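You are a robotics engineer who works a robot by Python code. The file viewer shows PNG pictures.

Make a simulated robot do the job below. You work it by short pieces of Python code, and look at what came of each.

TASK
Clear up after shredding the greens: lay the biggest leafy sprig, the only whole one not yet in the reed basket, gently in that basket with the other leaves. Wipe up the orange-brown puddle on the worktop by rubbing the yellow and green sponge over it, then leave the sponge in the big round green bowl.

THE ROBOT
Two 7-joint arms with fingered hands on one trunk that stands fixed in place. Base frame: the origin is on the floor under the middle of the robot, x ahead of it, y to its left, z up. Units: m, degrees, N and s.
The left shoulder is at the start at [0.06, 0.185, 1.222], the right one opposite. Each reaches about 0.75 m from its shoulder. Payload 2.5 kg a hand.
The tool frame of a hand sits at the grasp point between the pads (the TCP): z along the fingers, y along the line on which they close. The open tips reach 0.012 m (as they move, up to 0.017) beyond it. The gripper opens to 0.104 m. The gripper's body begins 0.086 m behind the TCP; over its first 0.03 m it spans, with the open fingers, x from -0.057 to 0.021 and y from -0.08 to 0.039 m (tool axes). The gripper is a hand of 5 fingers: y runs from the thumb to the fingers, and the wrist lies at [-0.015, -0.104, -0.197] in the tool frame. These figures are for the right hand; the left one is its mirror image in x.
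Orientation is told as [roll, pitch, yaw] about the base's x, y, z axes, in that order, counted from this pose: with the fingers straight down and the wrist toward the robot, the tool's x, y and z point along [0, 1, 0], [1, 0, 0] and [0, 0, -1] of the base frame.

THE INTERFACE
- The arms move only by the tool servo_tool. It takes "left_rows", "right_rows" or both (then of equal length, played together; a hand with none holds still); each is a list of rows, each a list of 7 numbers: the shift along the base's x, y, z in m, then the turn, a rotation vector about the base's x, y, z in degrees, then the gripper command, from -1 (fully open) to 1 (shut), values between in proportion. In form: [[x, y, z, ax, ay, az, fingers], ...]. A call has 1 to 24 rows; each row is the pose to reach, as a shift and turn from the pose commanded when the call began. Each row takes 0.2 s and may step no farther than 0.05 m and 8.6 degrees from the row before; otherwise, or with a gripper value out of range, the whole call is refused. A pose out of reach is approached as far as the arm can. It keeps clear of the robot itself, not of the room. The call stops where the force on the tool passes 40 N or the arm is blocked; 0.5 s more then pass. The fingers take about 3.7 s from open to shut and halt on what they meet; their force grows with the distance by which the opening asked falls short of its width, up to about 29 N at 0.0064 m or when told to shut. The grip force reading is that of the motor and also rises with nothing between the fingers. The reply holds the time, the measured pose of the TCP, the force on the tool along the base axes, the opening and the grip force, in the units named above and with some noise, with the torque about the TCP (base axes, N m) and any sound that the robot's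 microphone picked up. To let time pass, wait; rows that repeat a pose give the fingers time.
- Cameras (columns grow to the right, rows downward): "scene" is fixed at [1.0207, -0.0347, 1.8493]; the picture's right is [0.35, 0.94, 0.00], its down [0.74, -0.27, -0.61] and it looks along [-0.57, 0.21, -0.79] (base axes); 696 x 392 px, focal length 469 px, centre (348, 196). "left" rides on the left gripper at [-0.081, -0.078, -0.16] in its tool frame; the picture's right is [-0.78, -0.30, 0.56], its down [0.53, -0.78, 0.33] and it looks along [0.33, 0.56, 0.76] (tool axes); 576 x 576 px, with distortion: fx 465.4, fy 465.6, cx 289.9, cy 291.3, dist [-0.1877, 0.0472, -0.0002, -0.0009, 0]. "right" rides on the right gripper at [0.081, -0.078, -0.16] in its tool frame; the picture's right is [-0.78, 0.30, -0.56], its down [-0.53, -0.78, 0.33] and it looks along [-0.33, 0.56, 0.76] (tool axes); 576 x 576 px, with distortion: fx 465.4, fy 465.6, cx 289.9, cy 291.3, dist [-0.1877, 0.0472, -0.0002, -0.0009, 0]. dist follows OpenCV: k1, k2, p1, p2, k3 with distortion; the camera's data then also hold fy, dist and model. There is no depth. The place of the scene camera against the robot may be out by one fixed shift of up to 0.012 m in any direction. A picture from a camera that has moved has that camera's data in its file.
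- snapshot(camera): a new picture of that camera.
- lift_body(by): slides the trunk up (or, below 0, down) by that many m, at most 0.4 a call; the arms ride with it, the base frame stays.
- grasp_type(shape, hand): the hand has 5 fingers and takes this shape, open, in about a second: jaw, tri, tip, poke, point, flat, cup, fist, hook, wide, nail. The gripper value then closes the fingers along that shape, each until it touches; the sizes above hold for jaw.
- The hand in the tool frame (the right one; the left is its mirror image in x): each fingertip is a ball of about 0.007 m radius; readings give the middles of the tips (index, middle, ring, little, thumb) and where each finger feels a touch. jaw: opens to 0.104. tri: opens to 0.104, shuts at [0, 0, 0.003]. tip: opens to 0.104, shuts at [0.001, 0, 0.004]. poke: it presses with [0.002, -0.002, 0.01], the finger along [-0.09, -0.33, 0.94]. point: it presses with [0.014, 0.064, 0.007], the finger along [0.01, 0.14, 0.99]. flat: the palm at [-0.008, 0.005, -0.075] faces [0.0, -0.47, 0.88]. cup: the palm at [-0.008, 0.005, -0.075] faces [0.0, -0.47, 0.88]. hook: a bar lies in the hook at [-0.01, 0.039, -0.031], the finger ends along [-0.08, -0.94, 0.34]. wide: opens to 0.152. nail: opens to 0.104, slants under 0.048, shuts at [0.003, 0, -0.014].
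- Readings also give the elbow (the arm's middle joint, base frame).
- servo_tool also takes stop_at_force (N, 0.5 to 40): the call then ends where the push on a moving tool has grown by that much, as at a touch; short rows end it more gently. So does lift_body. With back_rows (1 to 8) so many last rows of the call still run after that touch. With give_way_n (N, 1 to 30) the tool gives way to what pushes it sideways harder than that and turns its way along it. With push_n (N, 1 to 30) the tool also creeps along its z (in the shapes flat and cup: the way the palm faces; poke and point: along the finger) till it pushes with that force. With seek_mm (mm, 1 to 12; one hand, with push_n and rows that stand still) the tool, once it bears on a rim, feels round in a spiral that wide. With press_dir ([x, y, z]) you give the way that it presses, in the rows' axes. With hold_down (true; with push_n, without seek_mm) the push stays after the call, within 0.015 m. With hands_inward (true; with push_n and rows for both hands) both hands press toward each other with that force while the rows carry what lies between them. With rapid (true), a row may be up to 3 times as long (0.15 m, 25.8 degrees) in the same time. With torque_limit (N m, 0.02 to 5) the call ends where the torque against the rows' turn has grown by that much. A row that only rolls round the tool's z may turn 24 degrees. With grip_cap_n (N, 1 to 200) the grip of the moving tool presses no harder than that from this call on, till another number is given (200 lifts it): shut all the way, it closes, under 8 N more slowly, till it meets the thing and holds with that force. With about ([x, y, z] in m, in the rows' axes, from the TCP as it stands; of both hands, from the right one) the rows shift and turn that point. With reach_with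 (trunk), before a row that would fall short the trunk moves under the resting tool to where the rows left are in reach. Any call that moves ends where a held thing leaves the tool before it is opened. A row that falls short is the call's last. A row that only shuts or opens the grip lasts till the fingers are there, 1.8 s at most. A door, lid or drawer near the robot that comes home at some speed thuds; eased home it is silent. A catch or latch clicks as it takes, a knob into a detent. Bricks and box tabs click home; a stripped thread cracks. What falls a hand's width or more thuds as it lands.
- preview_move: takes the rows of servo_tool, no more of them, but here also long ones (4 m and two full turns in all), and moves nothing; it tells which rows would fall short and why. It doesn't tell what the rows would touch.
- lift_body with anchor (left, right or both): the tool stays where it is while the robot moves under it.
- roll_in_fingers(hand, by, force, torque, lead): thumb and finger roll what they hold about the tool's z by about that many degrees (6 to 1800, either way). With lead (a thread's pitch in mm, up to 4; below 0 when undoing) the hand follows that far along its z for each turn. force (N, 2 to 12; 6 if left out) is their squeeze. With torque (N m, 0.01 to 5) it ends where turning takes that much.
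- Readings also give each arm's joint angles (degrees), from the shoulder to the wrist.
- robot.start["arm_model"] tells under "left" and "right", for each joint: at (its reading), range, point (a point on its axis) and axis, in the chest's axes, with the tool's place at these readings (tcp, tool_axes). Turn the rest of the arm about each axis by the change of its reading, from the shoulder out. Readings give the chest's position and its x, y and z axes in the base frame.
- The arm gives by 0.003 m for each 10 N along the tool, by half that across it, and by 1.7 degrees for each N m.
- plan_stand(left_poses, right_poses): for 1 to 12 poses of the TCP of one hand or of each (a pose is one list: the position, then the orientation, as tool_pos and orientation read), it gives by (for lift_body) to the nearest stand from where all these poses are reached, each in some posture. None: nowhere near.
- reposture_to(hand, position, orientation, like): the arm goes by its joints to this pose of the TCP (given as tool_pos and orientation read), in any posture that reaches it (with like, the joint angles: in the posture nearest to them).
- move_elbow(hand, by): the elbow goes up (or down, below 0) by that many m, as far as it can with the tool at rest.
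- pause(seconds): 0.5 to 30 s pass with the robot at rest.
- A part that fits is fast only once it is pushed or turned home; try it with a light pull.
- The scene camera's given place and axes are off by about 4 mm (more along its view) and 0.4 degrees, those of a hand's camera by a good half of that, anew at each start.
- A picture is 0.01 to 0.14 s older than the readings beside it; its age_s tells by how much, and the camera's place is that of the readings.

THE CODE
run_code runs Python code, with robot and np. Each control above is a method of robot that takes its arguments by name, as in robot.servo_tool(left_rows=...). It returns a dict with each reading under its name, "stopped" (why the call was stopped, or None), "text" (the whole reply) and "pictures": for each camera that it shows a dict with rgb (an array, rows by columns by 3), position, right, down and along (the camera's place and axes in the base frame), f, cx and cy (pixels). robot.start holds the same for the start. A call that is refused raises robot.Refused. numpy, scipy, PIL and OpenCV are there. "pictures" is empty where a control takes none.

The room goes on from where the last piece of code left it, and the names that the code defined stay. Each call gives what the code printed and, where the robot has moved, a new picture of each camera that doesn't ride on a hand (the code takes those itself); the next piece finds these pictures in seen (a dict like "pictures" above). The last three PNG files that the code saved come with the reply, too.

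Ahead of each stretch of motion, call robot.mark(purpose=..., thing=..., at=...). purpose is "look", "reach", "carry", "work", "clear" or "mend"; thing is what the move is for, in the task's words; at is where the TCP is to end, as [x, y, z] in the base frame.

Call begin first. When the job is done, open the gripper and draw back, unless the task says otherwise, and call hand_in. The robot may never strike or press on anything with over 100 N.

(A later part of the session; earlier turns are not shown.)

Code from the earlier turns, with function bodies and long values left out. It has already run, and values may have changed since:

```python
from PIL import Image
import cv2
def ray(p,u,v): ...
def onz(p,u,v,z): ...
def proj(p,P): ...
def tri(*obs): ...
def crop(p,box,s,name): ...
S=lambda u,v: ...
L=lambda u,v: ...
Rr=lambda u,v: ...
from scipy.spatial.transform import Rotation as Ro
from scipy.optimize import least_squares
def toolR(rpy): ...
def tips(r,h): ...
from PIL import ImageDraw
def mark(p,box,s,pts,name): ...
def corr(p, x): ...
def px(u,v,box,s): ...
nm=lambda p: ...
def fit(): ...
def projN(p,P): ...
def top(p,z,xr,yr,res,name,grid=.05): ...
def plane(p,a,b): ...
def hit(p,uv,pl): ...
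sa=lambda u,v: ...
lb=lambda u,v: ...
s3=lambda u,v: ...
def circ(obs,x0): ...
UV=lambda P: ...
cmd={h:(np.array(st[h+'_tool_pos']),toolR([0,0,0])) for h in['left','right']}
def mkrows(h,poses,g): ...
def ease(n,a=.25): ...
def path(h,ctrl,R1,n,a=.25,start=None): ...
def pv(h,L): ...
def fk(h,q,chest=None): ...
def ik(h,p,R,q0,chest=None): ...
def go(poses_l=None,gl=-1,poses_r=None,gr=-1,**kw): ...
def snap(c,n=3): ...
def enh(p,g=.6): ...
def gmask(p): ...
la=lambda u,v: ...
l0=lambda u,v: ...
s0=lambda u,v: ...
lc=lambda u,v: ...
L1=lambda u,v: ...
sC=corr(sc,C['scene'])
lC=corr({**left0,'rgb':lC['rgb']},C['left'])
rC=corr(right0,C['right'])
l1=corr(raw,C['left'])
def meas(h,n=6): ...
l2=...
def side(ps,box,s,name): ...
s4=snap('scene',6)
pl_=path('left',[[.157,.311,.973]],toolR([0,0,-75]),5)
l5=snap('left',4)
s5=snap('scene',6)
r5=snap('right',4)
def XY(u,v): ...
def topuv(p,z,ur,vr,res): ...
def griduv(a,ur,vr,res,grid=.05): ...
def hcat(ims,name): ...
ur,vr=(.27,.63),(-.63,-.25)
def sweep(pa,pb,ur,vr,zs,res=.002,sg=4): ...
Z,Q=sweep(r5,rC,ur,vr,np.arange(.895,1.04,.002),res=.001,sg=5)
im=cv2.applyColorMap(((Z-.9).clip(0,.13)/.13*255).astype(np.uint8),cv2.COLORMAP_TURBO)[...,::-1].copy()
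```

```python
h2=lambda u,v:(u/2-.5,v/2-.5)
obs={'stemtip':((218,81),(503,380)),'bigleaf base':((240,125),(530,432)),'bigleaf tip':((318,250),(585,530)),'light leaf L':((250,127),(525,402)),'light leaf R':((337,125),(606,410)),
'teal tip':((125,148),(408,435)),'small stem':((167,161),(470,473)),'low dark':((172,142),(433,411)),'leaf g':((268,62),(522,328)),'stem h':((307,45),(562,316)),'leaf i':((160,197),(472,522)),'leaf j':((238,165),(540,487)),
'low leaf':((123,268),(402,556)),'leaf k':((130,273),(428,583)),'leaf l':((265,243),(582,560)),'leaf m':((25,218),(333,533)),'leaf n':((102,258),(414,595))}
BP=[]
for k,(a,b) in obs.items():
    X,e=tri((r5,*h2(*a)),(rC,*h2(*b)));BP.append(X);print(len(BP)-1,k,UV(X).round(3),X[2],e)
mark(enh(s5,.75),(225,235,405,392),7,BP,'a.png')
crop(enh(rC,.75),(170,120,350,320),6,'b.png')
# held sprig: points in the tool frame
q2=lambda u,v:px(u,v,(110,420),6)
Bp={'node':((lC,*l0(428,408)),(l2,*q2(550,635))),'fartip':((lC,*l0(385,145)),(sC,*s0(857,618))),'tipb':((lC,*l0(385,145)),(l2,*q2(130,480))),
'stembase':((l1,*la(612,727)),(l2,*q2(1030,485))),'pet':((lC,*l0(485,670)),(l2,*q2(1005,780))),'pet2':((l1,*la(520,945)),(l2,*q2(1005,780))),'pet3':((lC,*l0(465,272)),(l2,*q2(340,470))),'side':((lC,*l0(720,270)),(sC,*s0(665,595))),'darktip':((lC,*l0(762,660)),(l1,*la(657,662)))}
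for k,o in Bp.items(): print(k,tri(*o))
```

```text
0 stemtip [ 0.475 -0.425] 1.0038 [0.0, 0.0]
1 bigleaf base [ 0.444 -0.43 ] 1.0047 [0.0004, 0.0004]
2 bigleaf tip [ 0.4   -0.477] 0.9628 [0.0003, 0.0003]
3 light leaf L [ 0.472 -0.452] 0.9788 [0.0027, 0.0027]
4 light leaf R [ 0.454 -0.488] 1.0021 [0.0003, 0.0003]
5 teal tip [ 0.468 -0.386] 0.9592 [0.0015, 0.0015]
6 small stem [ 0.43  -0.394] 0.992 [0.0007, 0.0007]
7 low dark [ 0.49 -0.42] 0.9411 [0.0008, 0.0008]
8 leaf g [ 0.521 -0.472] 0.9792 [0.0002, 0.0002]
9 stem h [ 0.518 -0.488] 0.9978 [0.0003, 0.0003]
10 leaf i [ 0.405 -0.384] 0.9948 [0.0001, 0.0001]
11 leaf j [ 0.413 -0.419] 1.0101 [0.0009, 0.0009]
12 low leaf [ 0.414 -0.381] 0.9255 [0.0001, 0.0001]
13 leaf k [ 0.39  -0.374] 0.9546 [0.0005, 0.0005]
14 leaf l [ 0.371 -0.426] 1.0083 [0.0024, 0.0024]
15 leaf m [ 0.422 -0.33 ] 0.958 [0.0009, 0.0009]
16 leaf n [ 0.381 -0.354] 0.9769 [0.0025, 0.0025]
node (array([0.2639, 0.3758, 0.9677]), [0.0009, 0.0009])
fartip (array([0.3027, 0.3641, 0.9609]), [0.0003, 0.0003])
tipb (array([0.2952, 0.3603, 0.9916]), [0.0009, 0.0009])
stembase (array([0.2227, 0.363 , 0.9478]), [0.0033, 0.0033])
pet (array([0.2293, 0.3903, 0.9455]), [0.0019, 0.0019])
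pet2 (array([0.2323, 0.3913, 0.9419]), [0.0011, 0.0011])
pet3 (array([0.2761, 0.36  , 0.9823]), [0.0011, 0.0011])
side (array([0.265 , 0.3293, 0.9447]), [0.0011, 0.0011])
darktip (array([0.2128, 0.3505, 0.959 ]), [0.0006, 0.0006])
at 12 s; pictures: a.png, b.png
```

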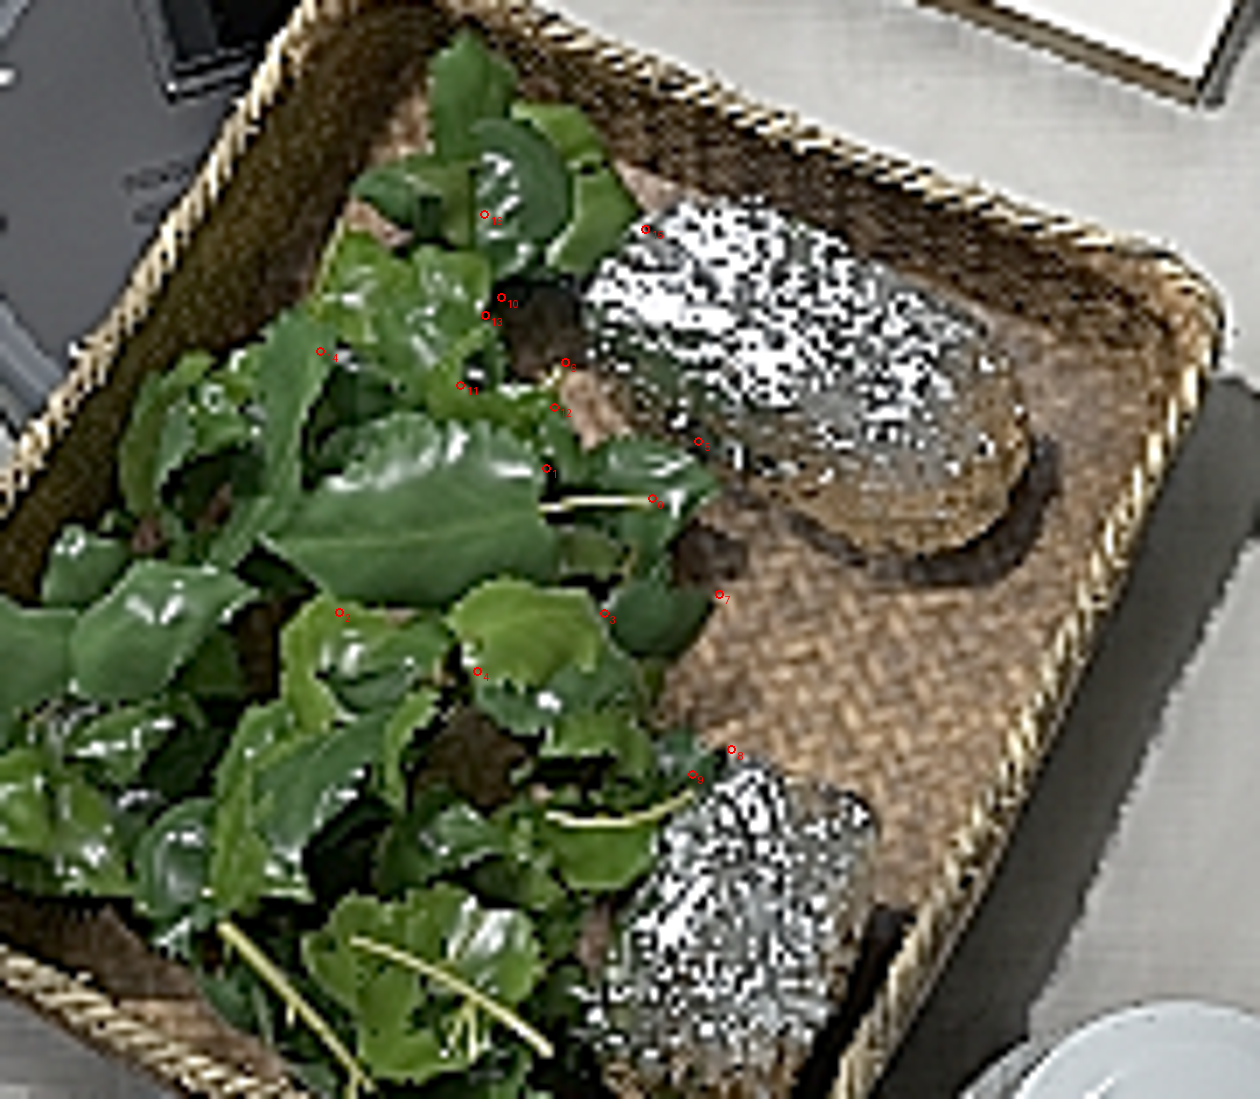

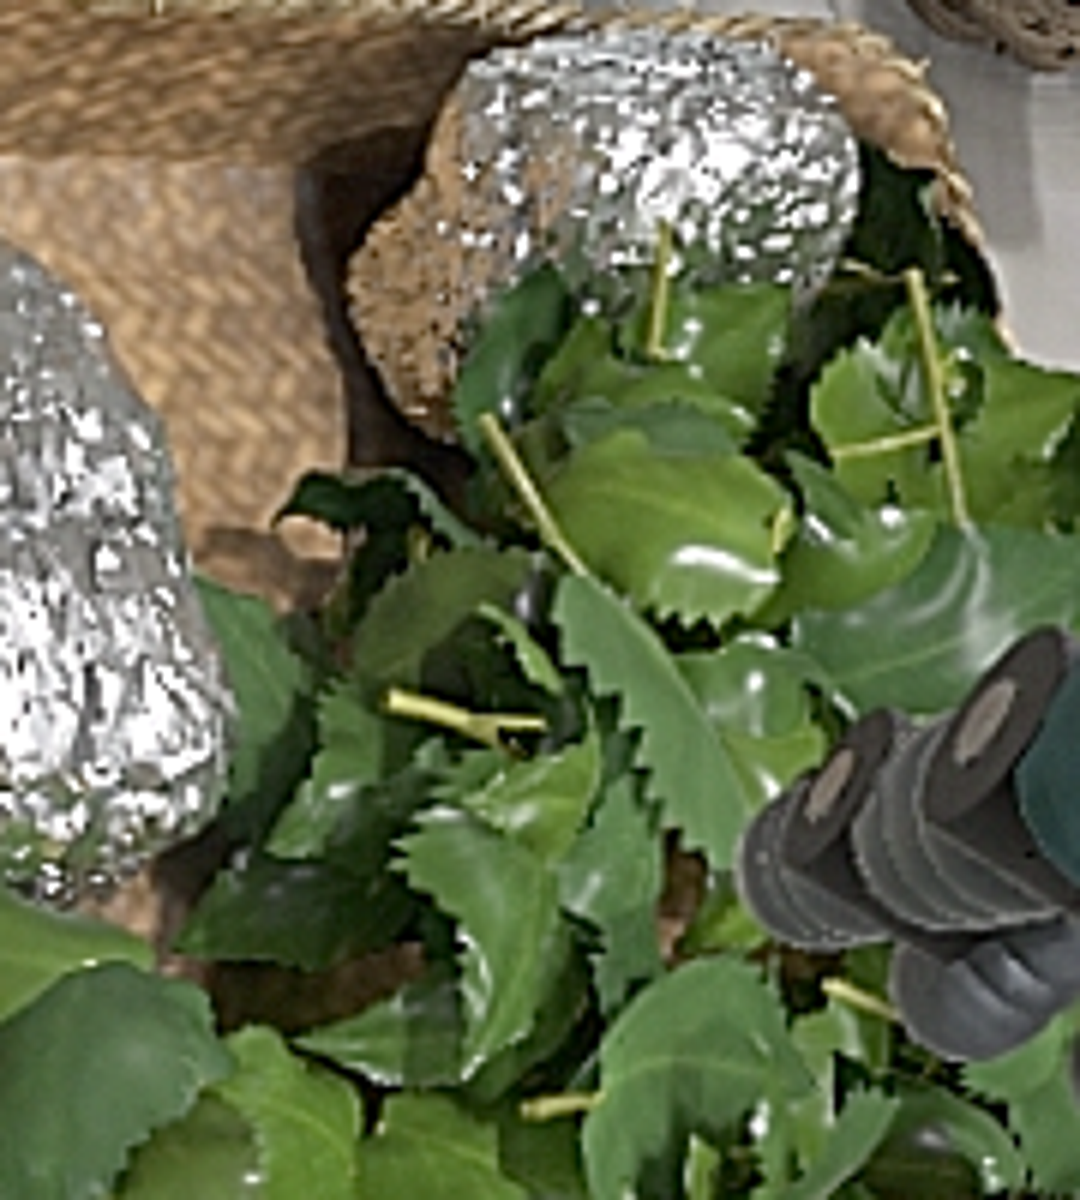

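```python
def TR(yaw,rx=0,ry=0): return toolR([0,0,yaw])@Ro.from_rotvec([rx,ry,0],degrees=True).as_matrix()
Rb=TR(-76,-12,-7)
pb=XY(.392,-.36)
pl_=path('left',[[.165,.305,1.11],[.42,.13,1.13],[*pb,1.055]],Rb,20)
t=robot.preview_move(left_rows=mkrows('left',pl_+[([*pb,.98],Rb)],1))['text'];print(t)
print(np.array([p for p,_ in pl_]).round(3))
if 'every row' in t:
    robot.mark(purpose='carry',thing='the biggest leafy sprig',at=[float(pb[0]),float(pb[1]),1.0])
    r=go(pl_,1)
    l6=snap('left',4);crop(enh(l6,.75),(0,0,576,576),2,'a.png')
    r6=snap('right',3);crop(enh(r6,.75),(0,0,300,250),4,'c.png')
    s6=snap('scene',6);crop(enh(s6,.75),(190,170,420,392),5,'b.png')
```

```text
every row is in reach
left fingertips at the last pose, as now bent (base frame): [[0.537, -0.022, 0.987], [0.554, -0.021, 0.985], [0.571, -0.018, 0.987], [0.585, -0.006, 0.997], [0.52, 0.065, 0.968]]
[[0.157 0.311 0.977]
 [0.159 0.31  0.987]
 [0.164 0.306 1.004]
 [0.174 0.299 1.025]
 [0.194 0.285 1.046]
 [0.219 0.268 1.064]
 [0.245 0.248 1.077]
 [0.273 0.228 1.087]
 [0.301 0.208 1.093]
 [0.33  0.187 1.097]
 [0.358 0.165 1.098]
 [0.386 0.144 1.098]
 [0.414 0.122 1.095]
 [0.442 0.1   1.09 ]
 [0.469 0.078 1.084]
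 [0.492 0.058 1.075]
 [0.51  0.043 1.067]
 [0.522 0.032 1.061]
 [0.529 0.025 1.057]
 [0.532 0.023 1.055]]
clock: 16.7
left_tool_pos: [0.5311, 0.0231, 1.0558]
left_orientation: [-7.0, -11.8, -75.2]
left_ft_force: [-0.3, 0.5, 0.4]
left_torque: [0.02, -0.02, -0.01]
left_gripper_width: 0.0742
left_grip_force: 3.9
left_shape: jaw
left_fingertips: [[-0.0078, 0.0437, 0.0032], [0.0116, 0.0481, 0.0044], [0.0282, 0.0496, 0.0006], [0.0429, 0.0409, -0.0117], [-0.0003, -0.0433, 0.0032]]
left_touch: [[-0.0067, 0.0394, 0.0048], [0.0083, 0.0425, 0.0027], [0.0258, 0.0443, -0.0015], -, [-0.0054, -0.0386, -0.0384]]
left_joint angles: [89.9, 28.6, -88.9, 62.9, 129.9, -60.4, -50.2]
left_elbow: [0.307, 0.2971, 1.2224]
left joints allow a turn about the tool's z of: [20.0, -160.0]
trunk travel left (down, up): [-0.777, 0.073]
chest position: [0.0044, -0.001, 1.2233]
chest axes: [[1.0, 0.0, -0.0038], [0.0, 1.0, 0.0006], [0.0038, -0.0006, 1.0]]
at 17 s; pictures: scene, a.png, c.png, b.png
```

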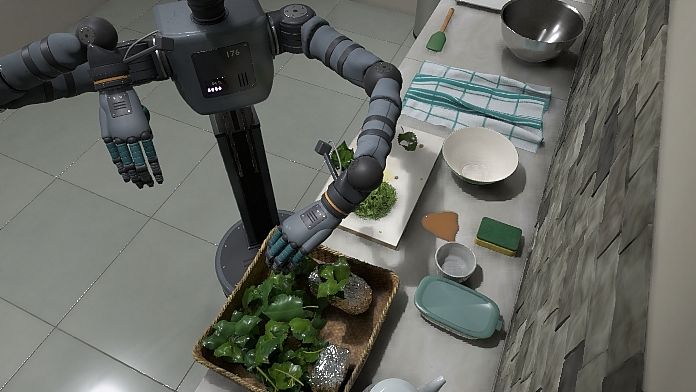

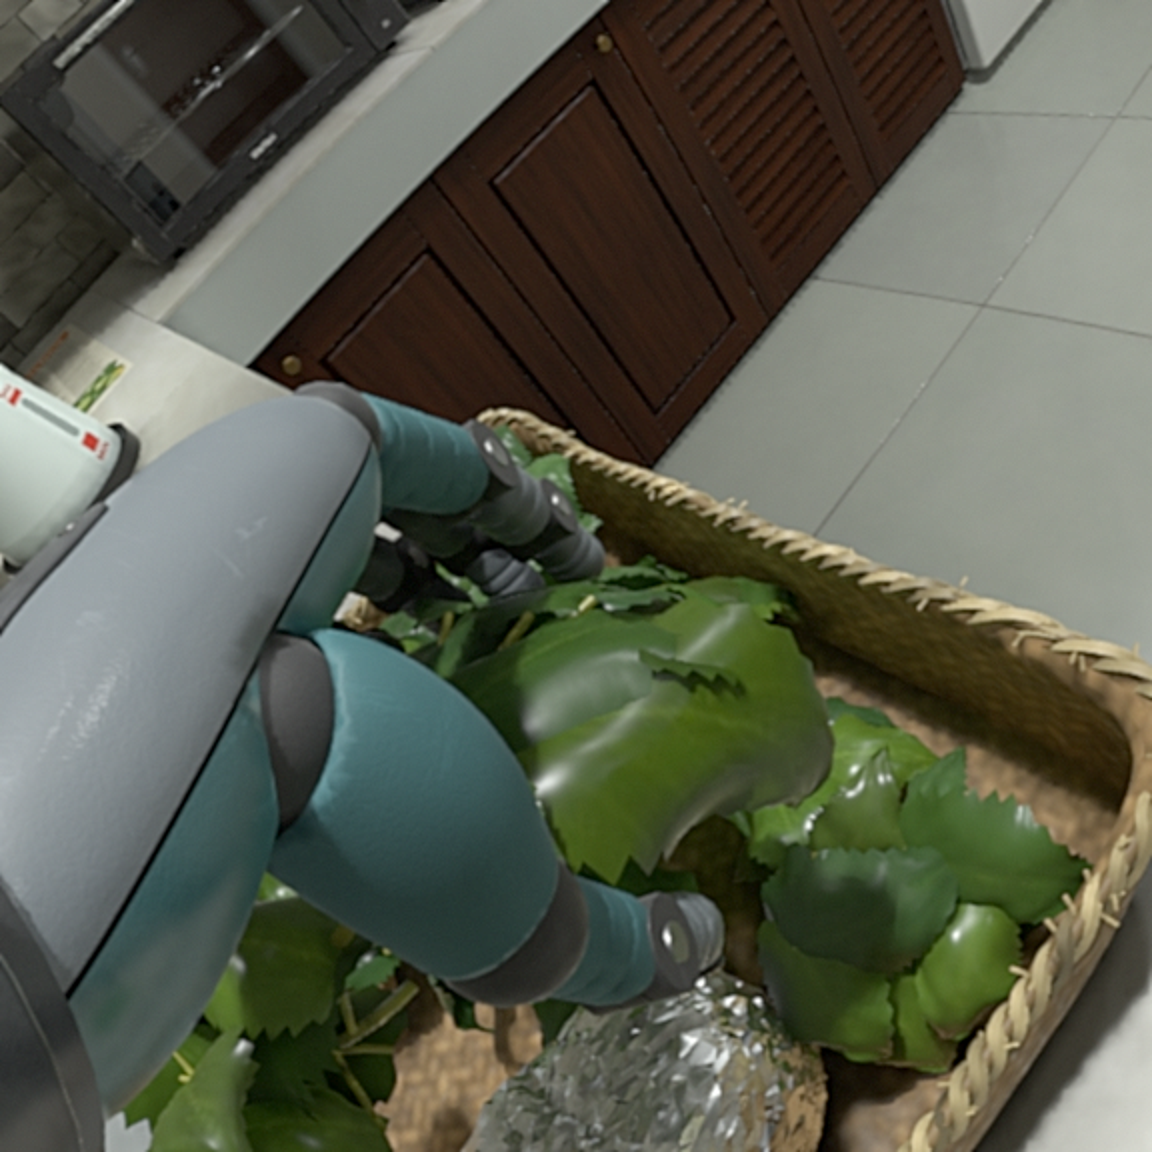

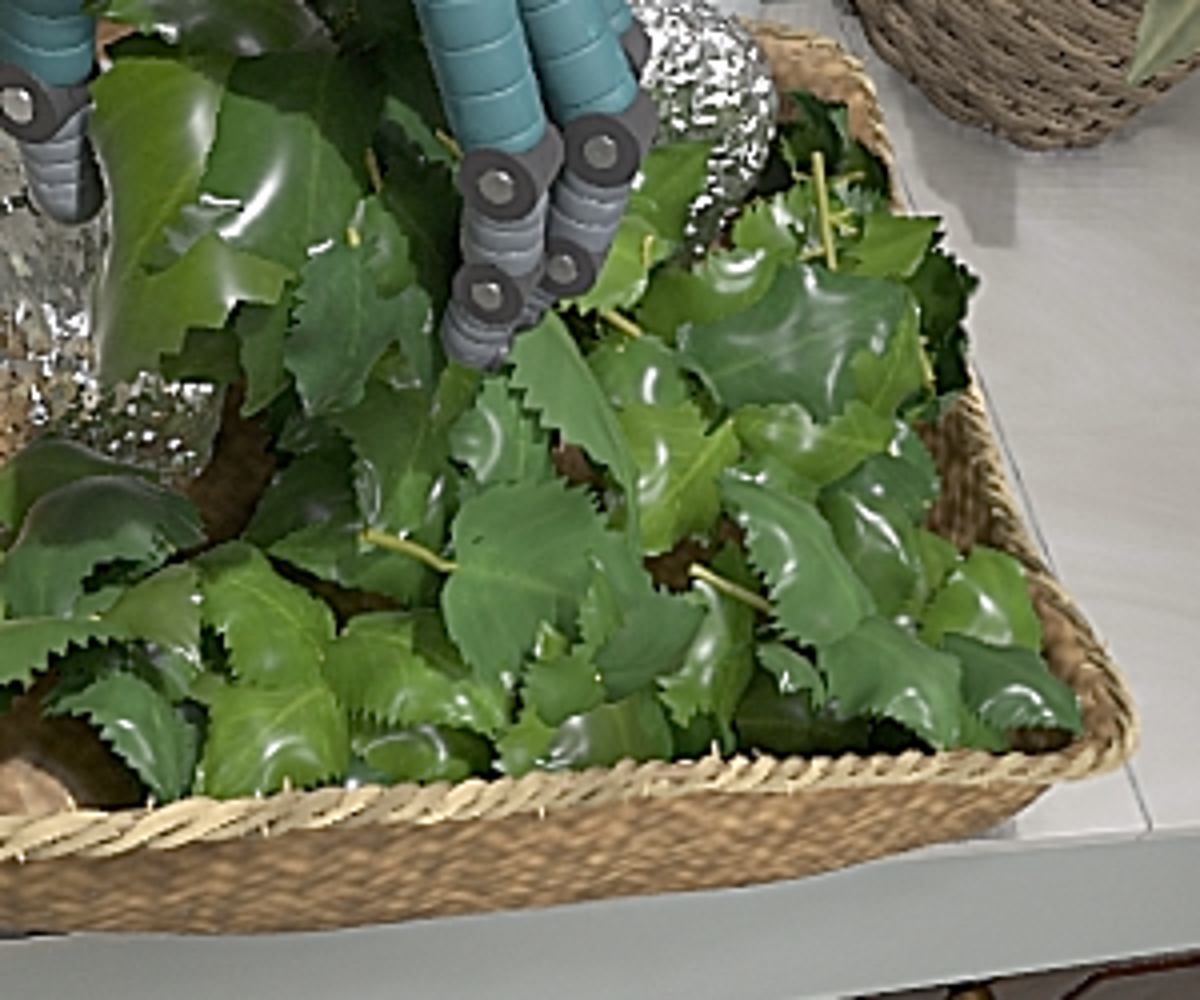

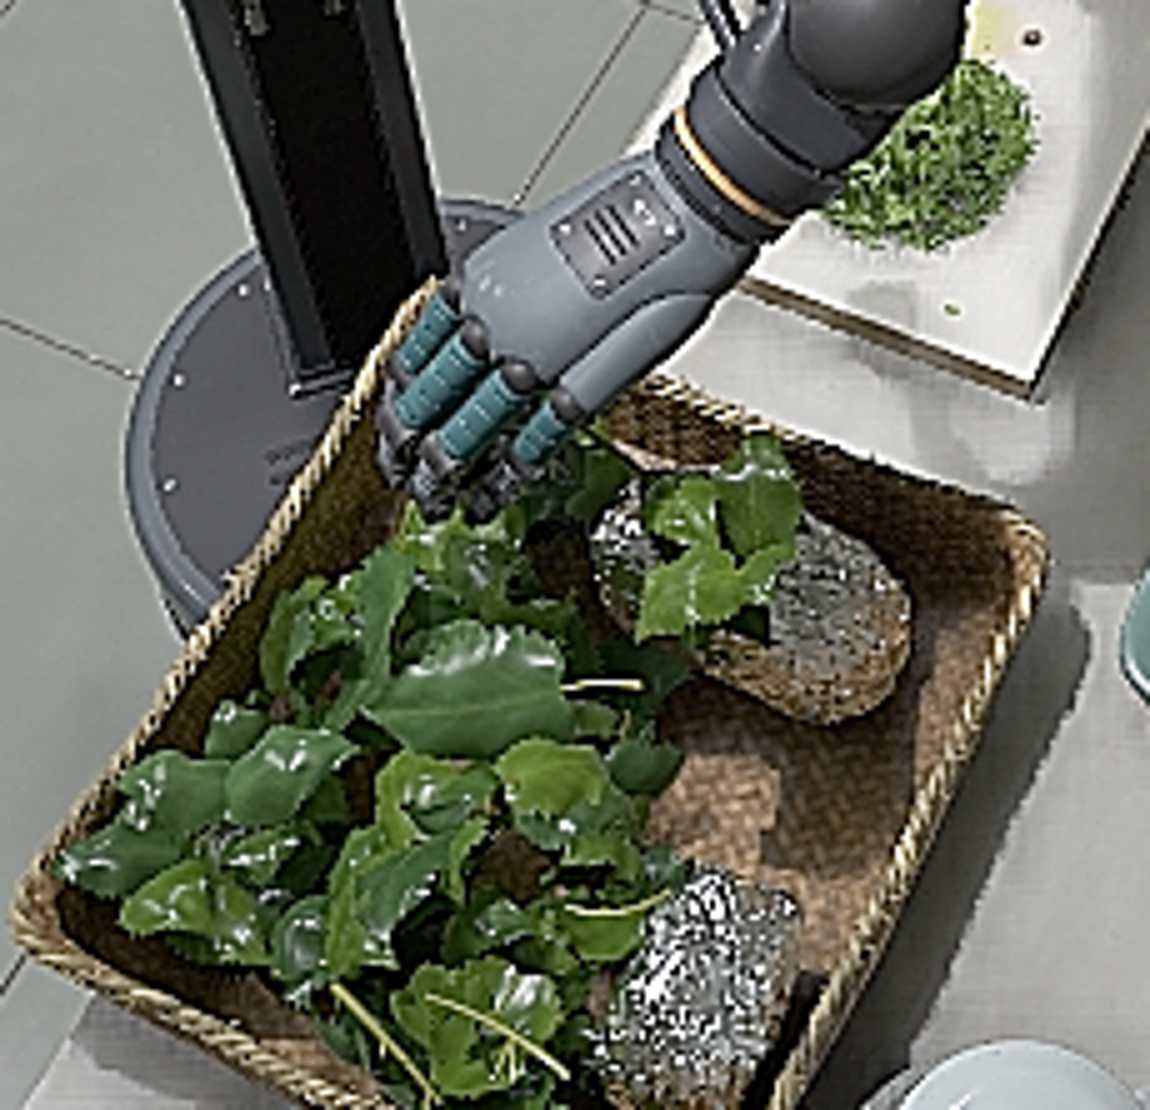

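```python
pb=XY(.392,-.356)
pl_=path('left',[[*pb,1.03],[*pb,.988]],Rb,16,a=.1)
r=go(pl_,1,stop_at_force=1.0)
def look3():
    global lN,rN,sN
    lN=snap('left',4);crop(enh(lN,.75),(0,0,576,576),2,'a.png')
    rN=snap('right',3);crop(enh(rN,.75),(0,0,300,250),4,'c.png')
    sN=snap('scene',6);crop(enh(sN,.75),(190,170,420,392),5,'b.png')
look3()
```

```text
clock: 20.1
left_tool_pos: [0.5282, 0.0253, 1.0004]
left_orientation: [-7.0, -11.8, -75.3]
left_ft_force: [-0.9, 0.3, 0.2]
left_torque: [-0.03, 0.04, 0.0]
left_gripper_width: 0.0629
left_grip_force: 4.1
left_shape: jaw
left_fingertips: [[-0.0063, 0.0377, 0.0043], [0.0108, 0.0416, 0.0039], [0.0269, 0.0487, 0.0002], [0.0422, 0.0368, -0.0124], [0.0003, -0.0379, 0.0028]]
left_touch: [[-0.0039, 0.034, 0.004], [0.0095, 0.0375, 0.0015], -, -, [-0.0051, -0.0374, -0.0367]]
left_joint angles: [82.6, 29.0, -87.8, 63.0, 127.5, -56.7, -54.4]
left_elbow: [0.3032, 0.2985, 1.1915]
left joints allow a turn about the tool's z of: [20.0, -30.0]
trunk travel left (down, up): [-0.778, 0.072]
chest position: [0.0044, -0.001, 1.2233]
chest axes: [[1.0, 0.0, -0.0038], [0.0, 1.0, 0.0006], [0.0038, -0.0006, 1.0]]
stopped in row 15 (left hand): the force on the tool changed by as much as was asked; the commanded pose now lies on the row's line, as far along as the tool got
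at 20 s; pictures: scene, a.png, c.png, b.png
```

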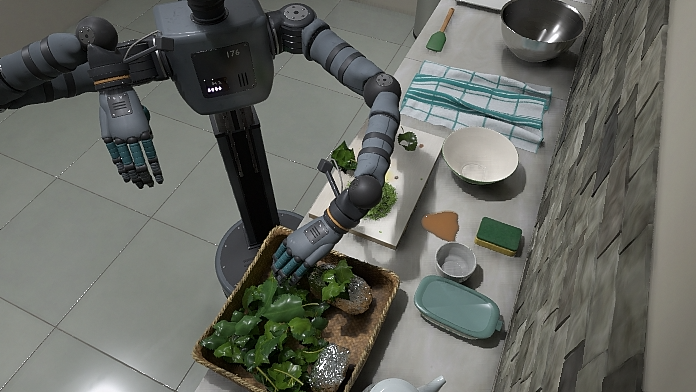

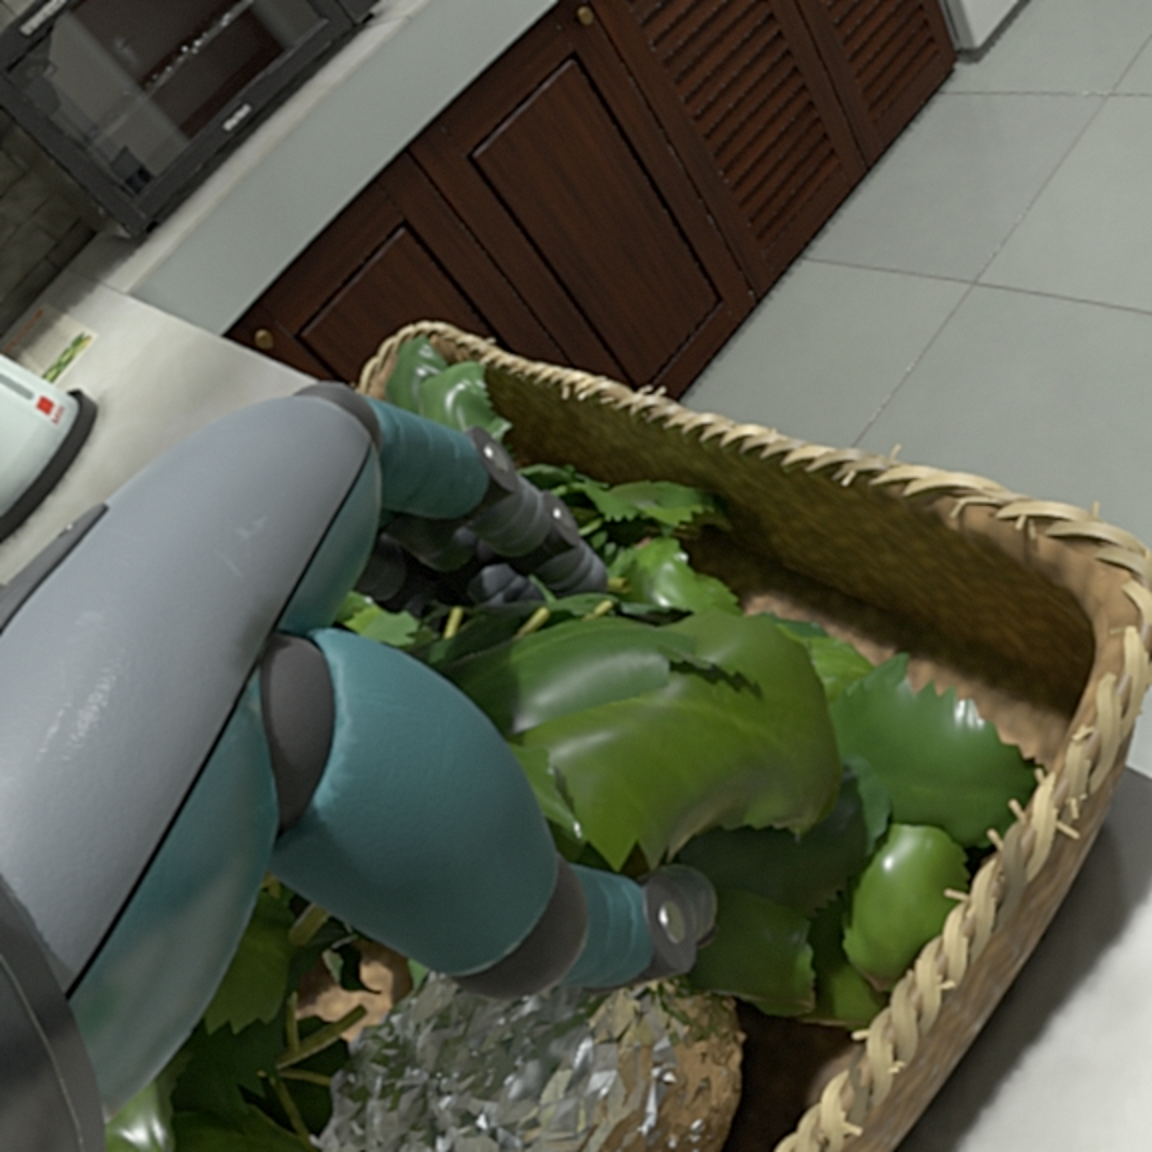

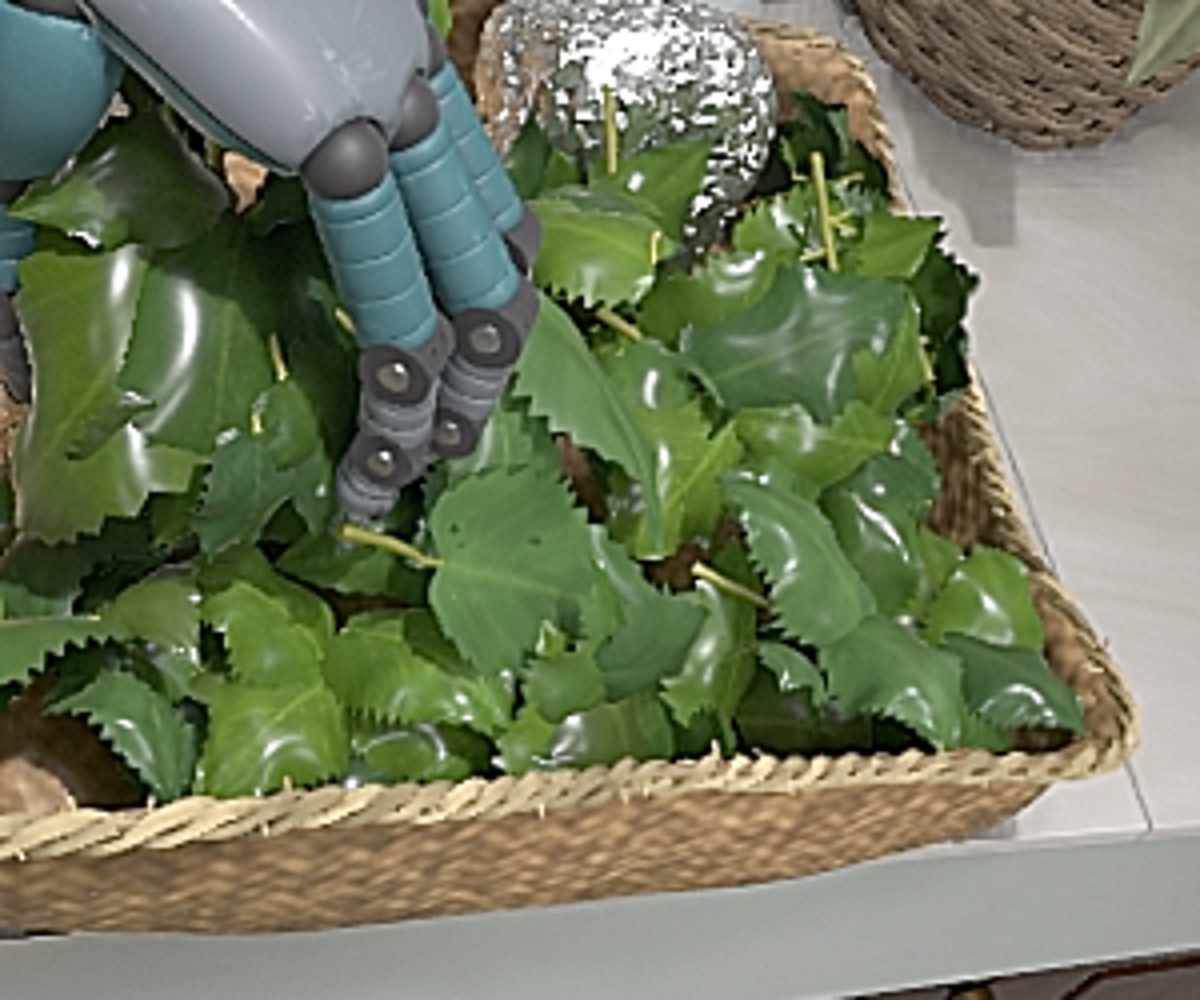

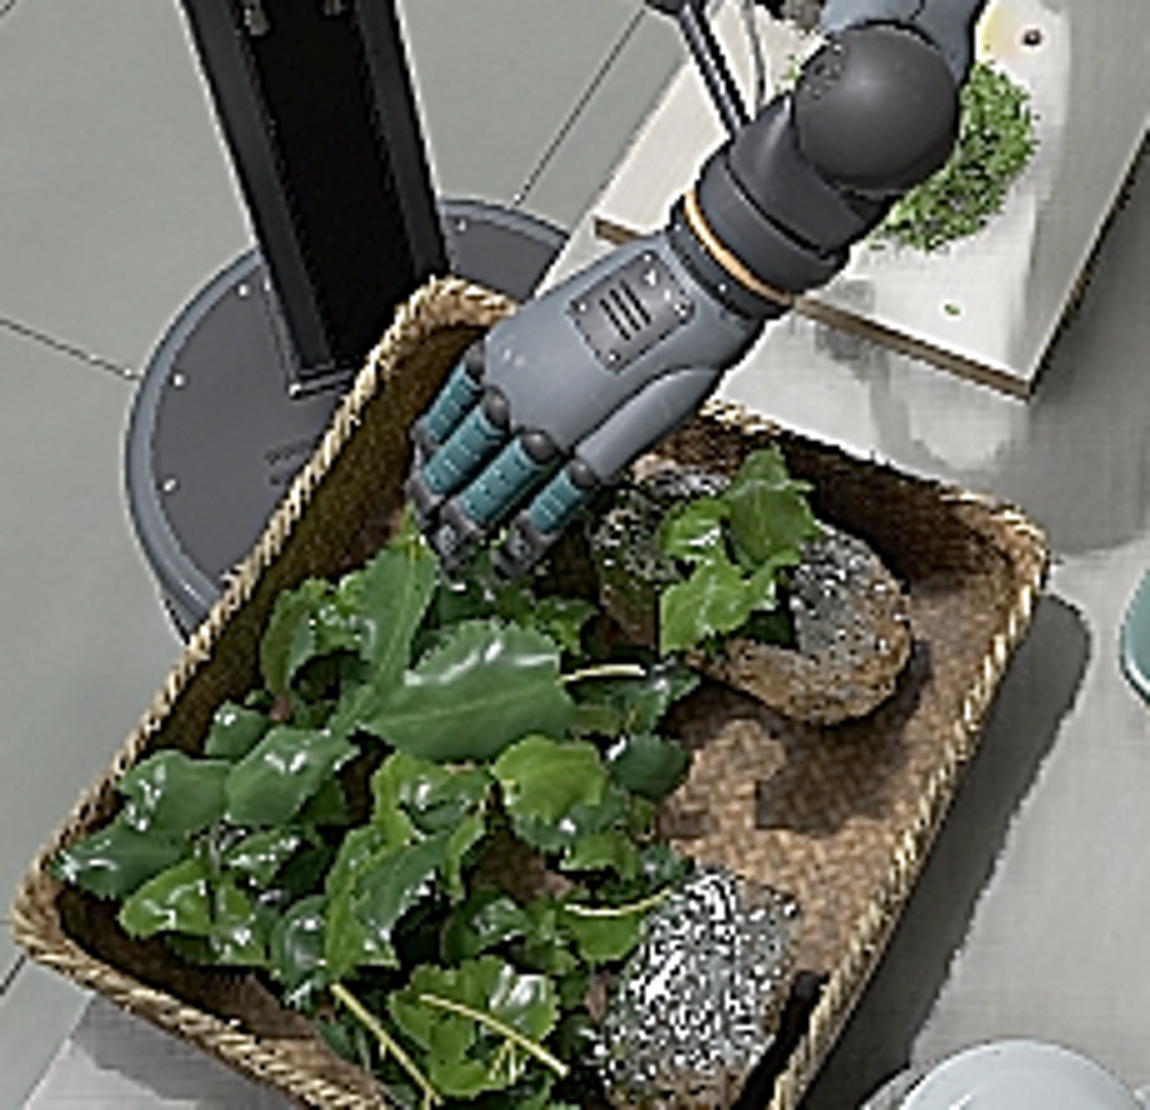

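```python
l7,r7,s7=lN,rN,sN
sb=lambda u,v:px(u,v,(190,170),5); rc=lambda u,v:px(u,v,(0,0),4)
print('olive',tri((l1,*la(1170,780)),(l2,*h2(790,932))),tri((l1,*la(1120,795)),(l2,*h2(765,938))),'pet',tri((l1,*la(1040,327)),(l2,*h2(678,738))))
M={'top':[0.1496,0.3589,0.9896],'pet':tri((l1,*la(1040,327)),(l2,*h2(678,738)))[0],'end':[0.2192,0.3527,0.9692],'side':[0.272,0.325,0.955],'far':[0.3027,0.3641,0.9609],'base':[0.2227,0.363,0.9478],'bp':[0.231,0.391,0.943],'node':[0.2639,0.3758,0.968],
 'ol':tri((l1,*la(1120,795)),(l2,*h2(765,938)))[0]}
c0=np.array([.21,.345,.957])
def pnp(ob,t0):
    def res(x): return np.concatenate([(proj(p,Ro.from_rotvec(x[3:]).apply(np.array(M[k])-c0)+x[:3])-uv)*np.linalg.norm(p['position']-x[:3])/p['f']*1000 for k,p,uv in ob])
    s=least_squares(res,np.r_[t0,0,0,0],loss='soft_l1');print(s.fun.round(1));return s.x
x6=pnp([('pet',l6,h2(505,645)),('end',l6,h2(340,943)),('base',l6,h2(415,988)),('bp',l6,h2(385,1130)),('node',l6,h2(188,1078)),('ol',l6,h2(615,882)),('far',s6,sb(770,640)),('side',s6,sb(637,643)),('ol',r6,rc(92,85)),('pet',r6,rc(370,150))],[.58,.05,1.06])
x7=pnp([('pet',l7,h2(520,635)),('end',l7,h2(295,940)),('base',l7,h2(362,1012)),('ol',l7,h2(617,868)),('far',s7,sb(795,645)),('side',s7,sb(665,655)),('top',r7,rc(10,212)),('ol',r7,rc(20,268)),('pet',r7,rc(273,335))],[.58,.05,1.02])
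for x in(x6,x7):
    print(Ro.from_rotvec(x[3:]).as_rotvec(degrees=True).round(1))
    for k,P in [('A',[.165,.32,.957]),('mid',c0),('B',[.255,.365,.957])]+list(M.items()):
        X=Ro.from_rotvec(x[3:]).apply(np.array(P)-c0)+x[:3];print(' ',k,UV(X).round(3),X[2].round(3))
# foil parcel hull from outlines
def pm(p,poly):
    m=np.zeros(p['rgb'].shape[:2],np.uint8);cv2.fillPoly(m,[np.round(np.array(poly)*8).astype(np.int32)],1,shift=3);return m>0
sq=lambda u,v:px(u,v,(225,235),7)
views=[(s5,[sq(*a) for a in[(582,290),(620,240),(680,200),(760,200),(880,260),(985,325),(1028,400),(1025,480),(985,535),(925,557),(860,545),(790,505),(700,470),(630,410),(585,340)]]),
(rC,[h2(*a) for a in[(230,365),(250,320),(300,310),(335,315),(375,355),(397,400),(415,480),(410,515),(370,540),(310,550),(275,530),(245,450)]]),
(l1,[h2(*a) for a in[(228,375),(240,325),(255,295),(310,238),(340,238),(372,268),(390,300),(370,380),(290,440),(240,410)]]),
(lC,[h2(*a) for a in[(963,150),(975,110),(1005,75),(1060,53),(1152,45),(1152,240),(1000,230)]])]
us=np.arange(.39,.58,.002);vs=np.arange(-.42,-.28,.002);zs=np.arange(.91,1.04,.002)
U,V,Zz=np.meshgrid(us,vs,zs,indexing='ij');X,Y=XY(U,V);G2=np.stack([X,Y,Zz],-1);okf=np.ones(U.shape,bool)
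for p,poly in views:
    m=pm(p,poly);u,v=projN(p,G2);u=np.round(u).astype(int);v=np.round(v).astype(int);ins=(u>=0)&(u<m.shape[1]-1)&(v>=0)&(v<m.shape[0])
    okf&=np.where(ins,m[v.clip(0,m.shape[0]-1),u.clip(0,m.shape[1]-1)],True)
Hf=np.where(okf,Zz,.9).max(-1)
print('v   ',' '.join('%5.2f'%v for v in vs[::-5]))
for i in range(len(us)-1,0,-5): print('%.2f'%us[i],' '.join('%5.0f'%((z-.9)*1000) for z in Hf[i,::-5]))
```

```text
olive (array([0.1489, 0.3568, 0.9634]), [0.0013, 0.0013]) (array([0.1527, 0.3585, 0.9698]), [0.0005, 0.0005]) pet (array([0.1692, 0.3069, 0.9665]), [0.0007, 0.0007])
[ 0.9 -0.5 -3.  -1.8 -5.3  0.7  1.  -0.   0.8 -0.   1.8  0.9  0.4  6.3  0.4 -7.9  0.1 -0.7  1.2  0.4]
[-0.5  0.7  0.5 -1.6 -0.9 -0.2  2.4 -0.1  0.3  7.6  0.9 -3.3 -0.4 -1.6 -0.2  0.1  1.6  1.4]
[-13.5   1.3   4.5]
  A [ 0.395 -0.362] 1.07
  mid [ 0.445 -0.372] 1.063
  B [ 0.492 -0.387] 1.057
  top [ 0.414 -0.318] 1.093
  pet [ 0.392 -0.372] 1.082
  end [ 0.459 -0.371] 1.073
  side [ 0.479 -0.428] 1.064
  far [ 0.528 -0.418] 1.059
  base [ 0.464 -0.369] 1.049
  bp [ 0.487 -0.354] 1.038
  node [ 0.507 -0.383] 1.065
  ol [ 0.412 -0.323] 1.074
[-4.5 -3.1  7. ]
  A [ 0.395 -0.353] 1.017
  mid [ 0.445 -0.361] 1.017
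  B [ 0.493 -0.372] 1.018
  top [ 0.407 -0.31 ] 1.045
  pet [ 0.39  -0.365] 1.028
  end [ 0.458 -0.359] 1.029
  side [ 0.482 -0.414] 1.02
  far [ 0.53  -0.402] 1.024
  base [ 0.466 -0.355] 1.007
  bp [ 0.49  -0.339] 1.0
  node [ 0.507 -0.368] 1.028
  ol [ 0.409 -0.314] 1.026
v    -0.28 -0.29 -0.30 -0.31 -0.32 -0.33 -0.34 -0.35 -0.36 -0.37 -0.38 -0.39 -0.40 -0.41
0.58     0     0     0     0     0     0     0     0     0     0     0     0     0     0
0.57     0     0     0     0     0     0     0     0     0     0     0     0     0     0
0.56     0     0     0     0     0     0     0     0     0     0     0     0     0     0
0.55     0     0     0     0     0     0    50    50    48    44     0     0     0     0
0.54     0     0     0     0    54    66    66    66    60    54    48     0     0     0
0.53     0     0     0    50    72    80    76    74    70    64    54     0     0     0
0.52     0     0     0    52    78    84    82    78    74    70    62     0     0     0
0.51     0     0     0    58    78    88    86    82    80    74    64    50     0     0
0.50     0     0     0    62    80    94    92    88    84    78    66    52     0     0
0.49     0     0     0    64    84    96    94    90    86    80    68    52     0     0
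0.48     0     0     0    66    86   100    96    92    88    82    66     0     0     0
0.47     0     0     0    66    92   100    96    90    86    82    66     0     0     0
0.46     0     0     0    72    92   100    94    90    86    80    64     0     0     0
0.45     0     0     0    68    84   100    94    90    84    78    62     0     0     0
0.44     0     0     0    62    78    94    94    88    84    78     0     0     0     0
0.43     0     0     0    54    66    74    86    84    78    68     0     0     0     0
0.42     0     0     0     0     0     0     0     0     0     0     0     0     0     0
0.41     0     0     0     0     0     0     0     0     0     0     0     0     0     0
0.40     0     0     0     0     0     0     0     0     0     0     0     0     0     0
at 20 s; pictures: none, as the robot has not moved
```

```python
cmd['left']=(np.array([.5287,.0253,1.0004]),Rb)
Rm=TR(-78,-13,-4);Re=TR(-83,-14,0)
pm_=[*XY(.412,-.366),1.024];pe=[*XY(.434,-.386),1.02]
pl_=path('left',[[.5287,.0253,1.022],pm_],Rm,7)
t=robot.preview_move(left_rows=mkrows('left',pl_+[(pe,Re)],1))['text'];print(t)
robot.mark(purpose='carry',thing='the biggest leafy sprig',at=[float(a) for a in pe])
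r=go(pl_,1,grip_cap_n=1.5)
look3()
```

```text
every row is in reach
left fingertips at the last pose, as now bent (base frame): [[0.579, -0.004, 1.025], [0.596, -0.006, 1.026], [0.613, -0.01, 1.032], [0.626, 0.007, 1.04], [0.576, 0.07, 1.008]]
clock: 21.9
left_tool_pos: [0.5505, 0.0306, 1.0245]
left_orientation: [-4.2, -13.0, -77.6]
left_ft_force: [0.2, -0.2, -0.3]
left_torque: [-0.02, 0.02, -0.01]
left_gripper_width: 0.0665
left_grip_force: 1.9
left_shape: jaw
left_fingertips: [[-0.0055, 0.0394, 0.0034], [0.0117, 0.0421, 0.0044], [0.0269, 0.0487, 0.0002], [0.0417, 0.0369, -0.0118], [-0.0002, -0.0387, 0.0031]]
left_touch: [[-0.0044, 0.0332, 0.0047], [0.0094, 0.0384, 0.0017], -, -, [-0.0059, -0.0321, -0.0523]]
left_joint angles: [84.1, 26.3, -84.5, 55.2, 128.2, -61.9, -59.9]
left_elbow: [0.3089, 0.287, 1.1993]
left joints allow a turn about the tool's z of: [20.0, -40.0]
trunk travel left (down, up): [-0.778, 0.072]
chest position: [0.0046, -0.0011, 1.2233]
chest axes: [[1.0, 0.0, -0.0039], [0.0, 1.0, 0.0007], [0.0039, -0.0007, 1.0]]
at 22 s; pictures: scene, a.png, c.png, b.png
```

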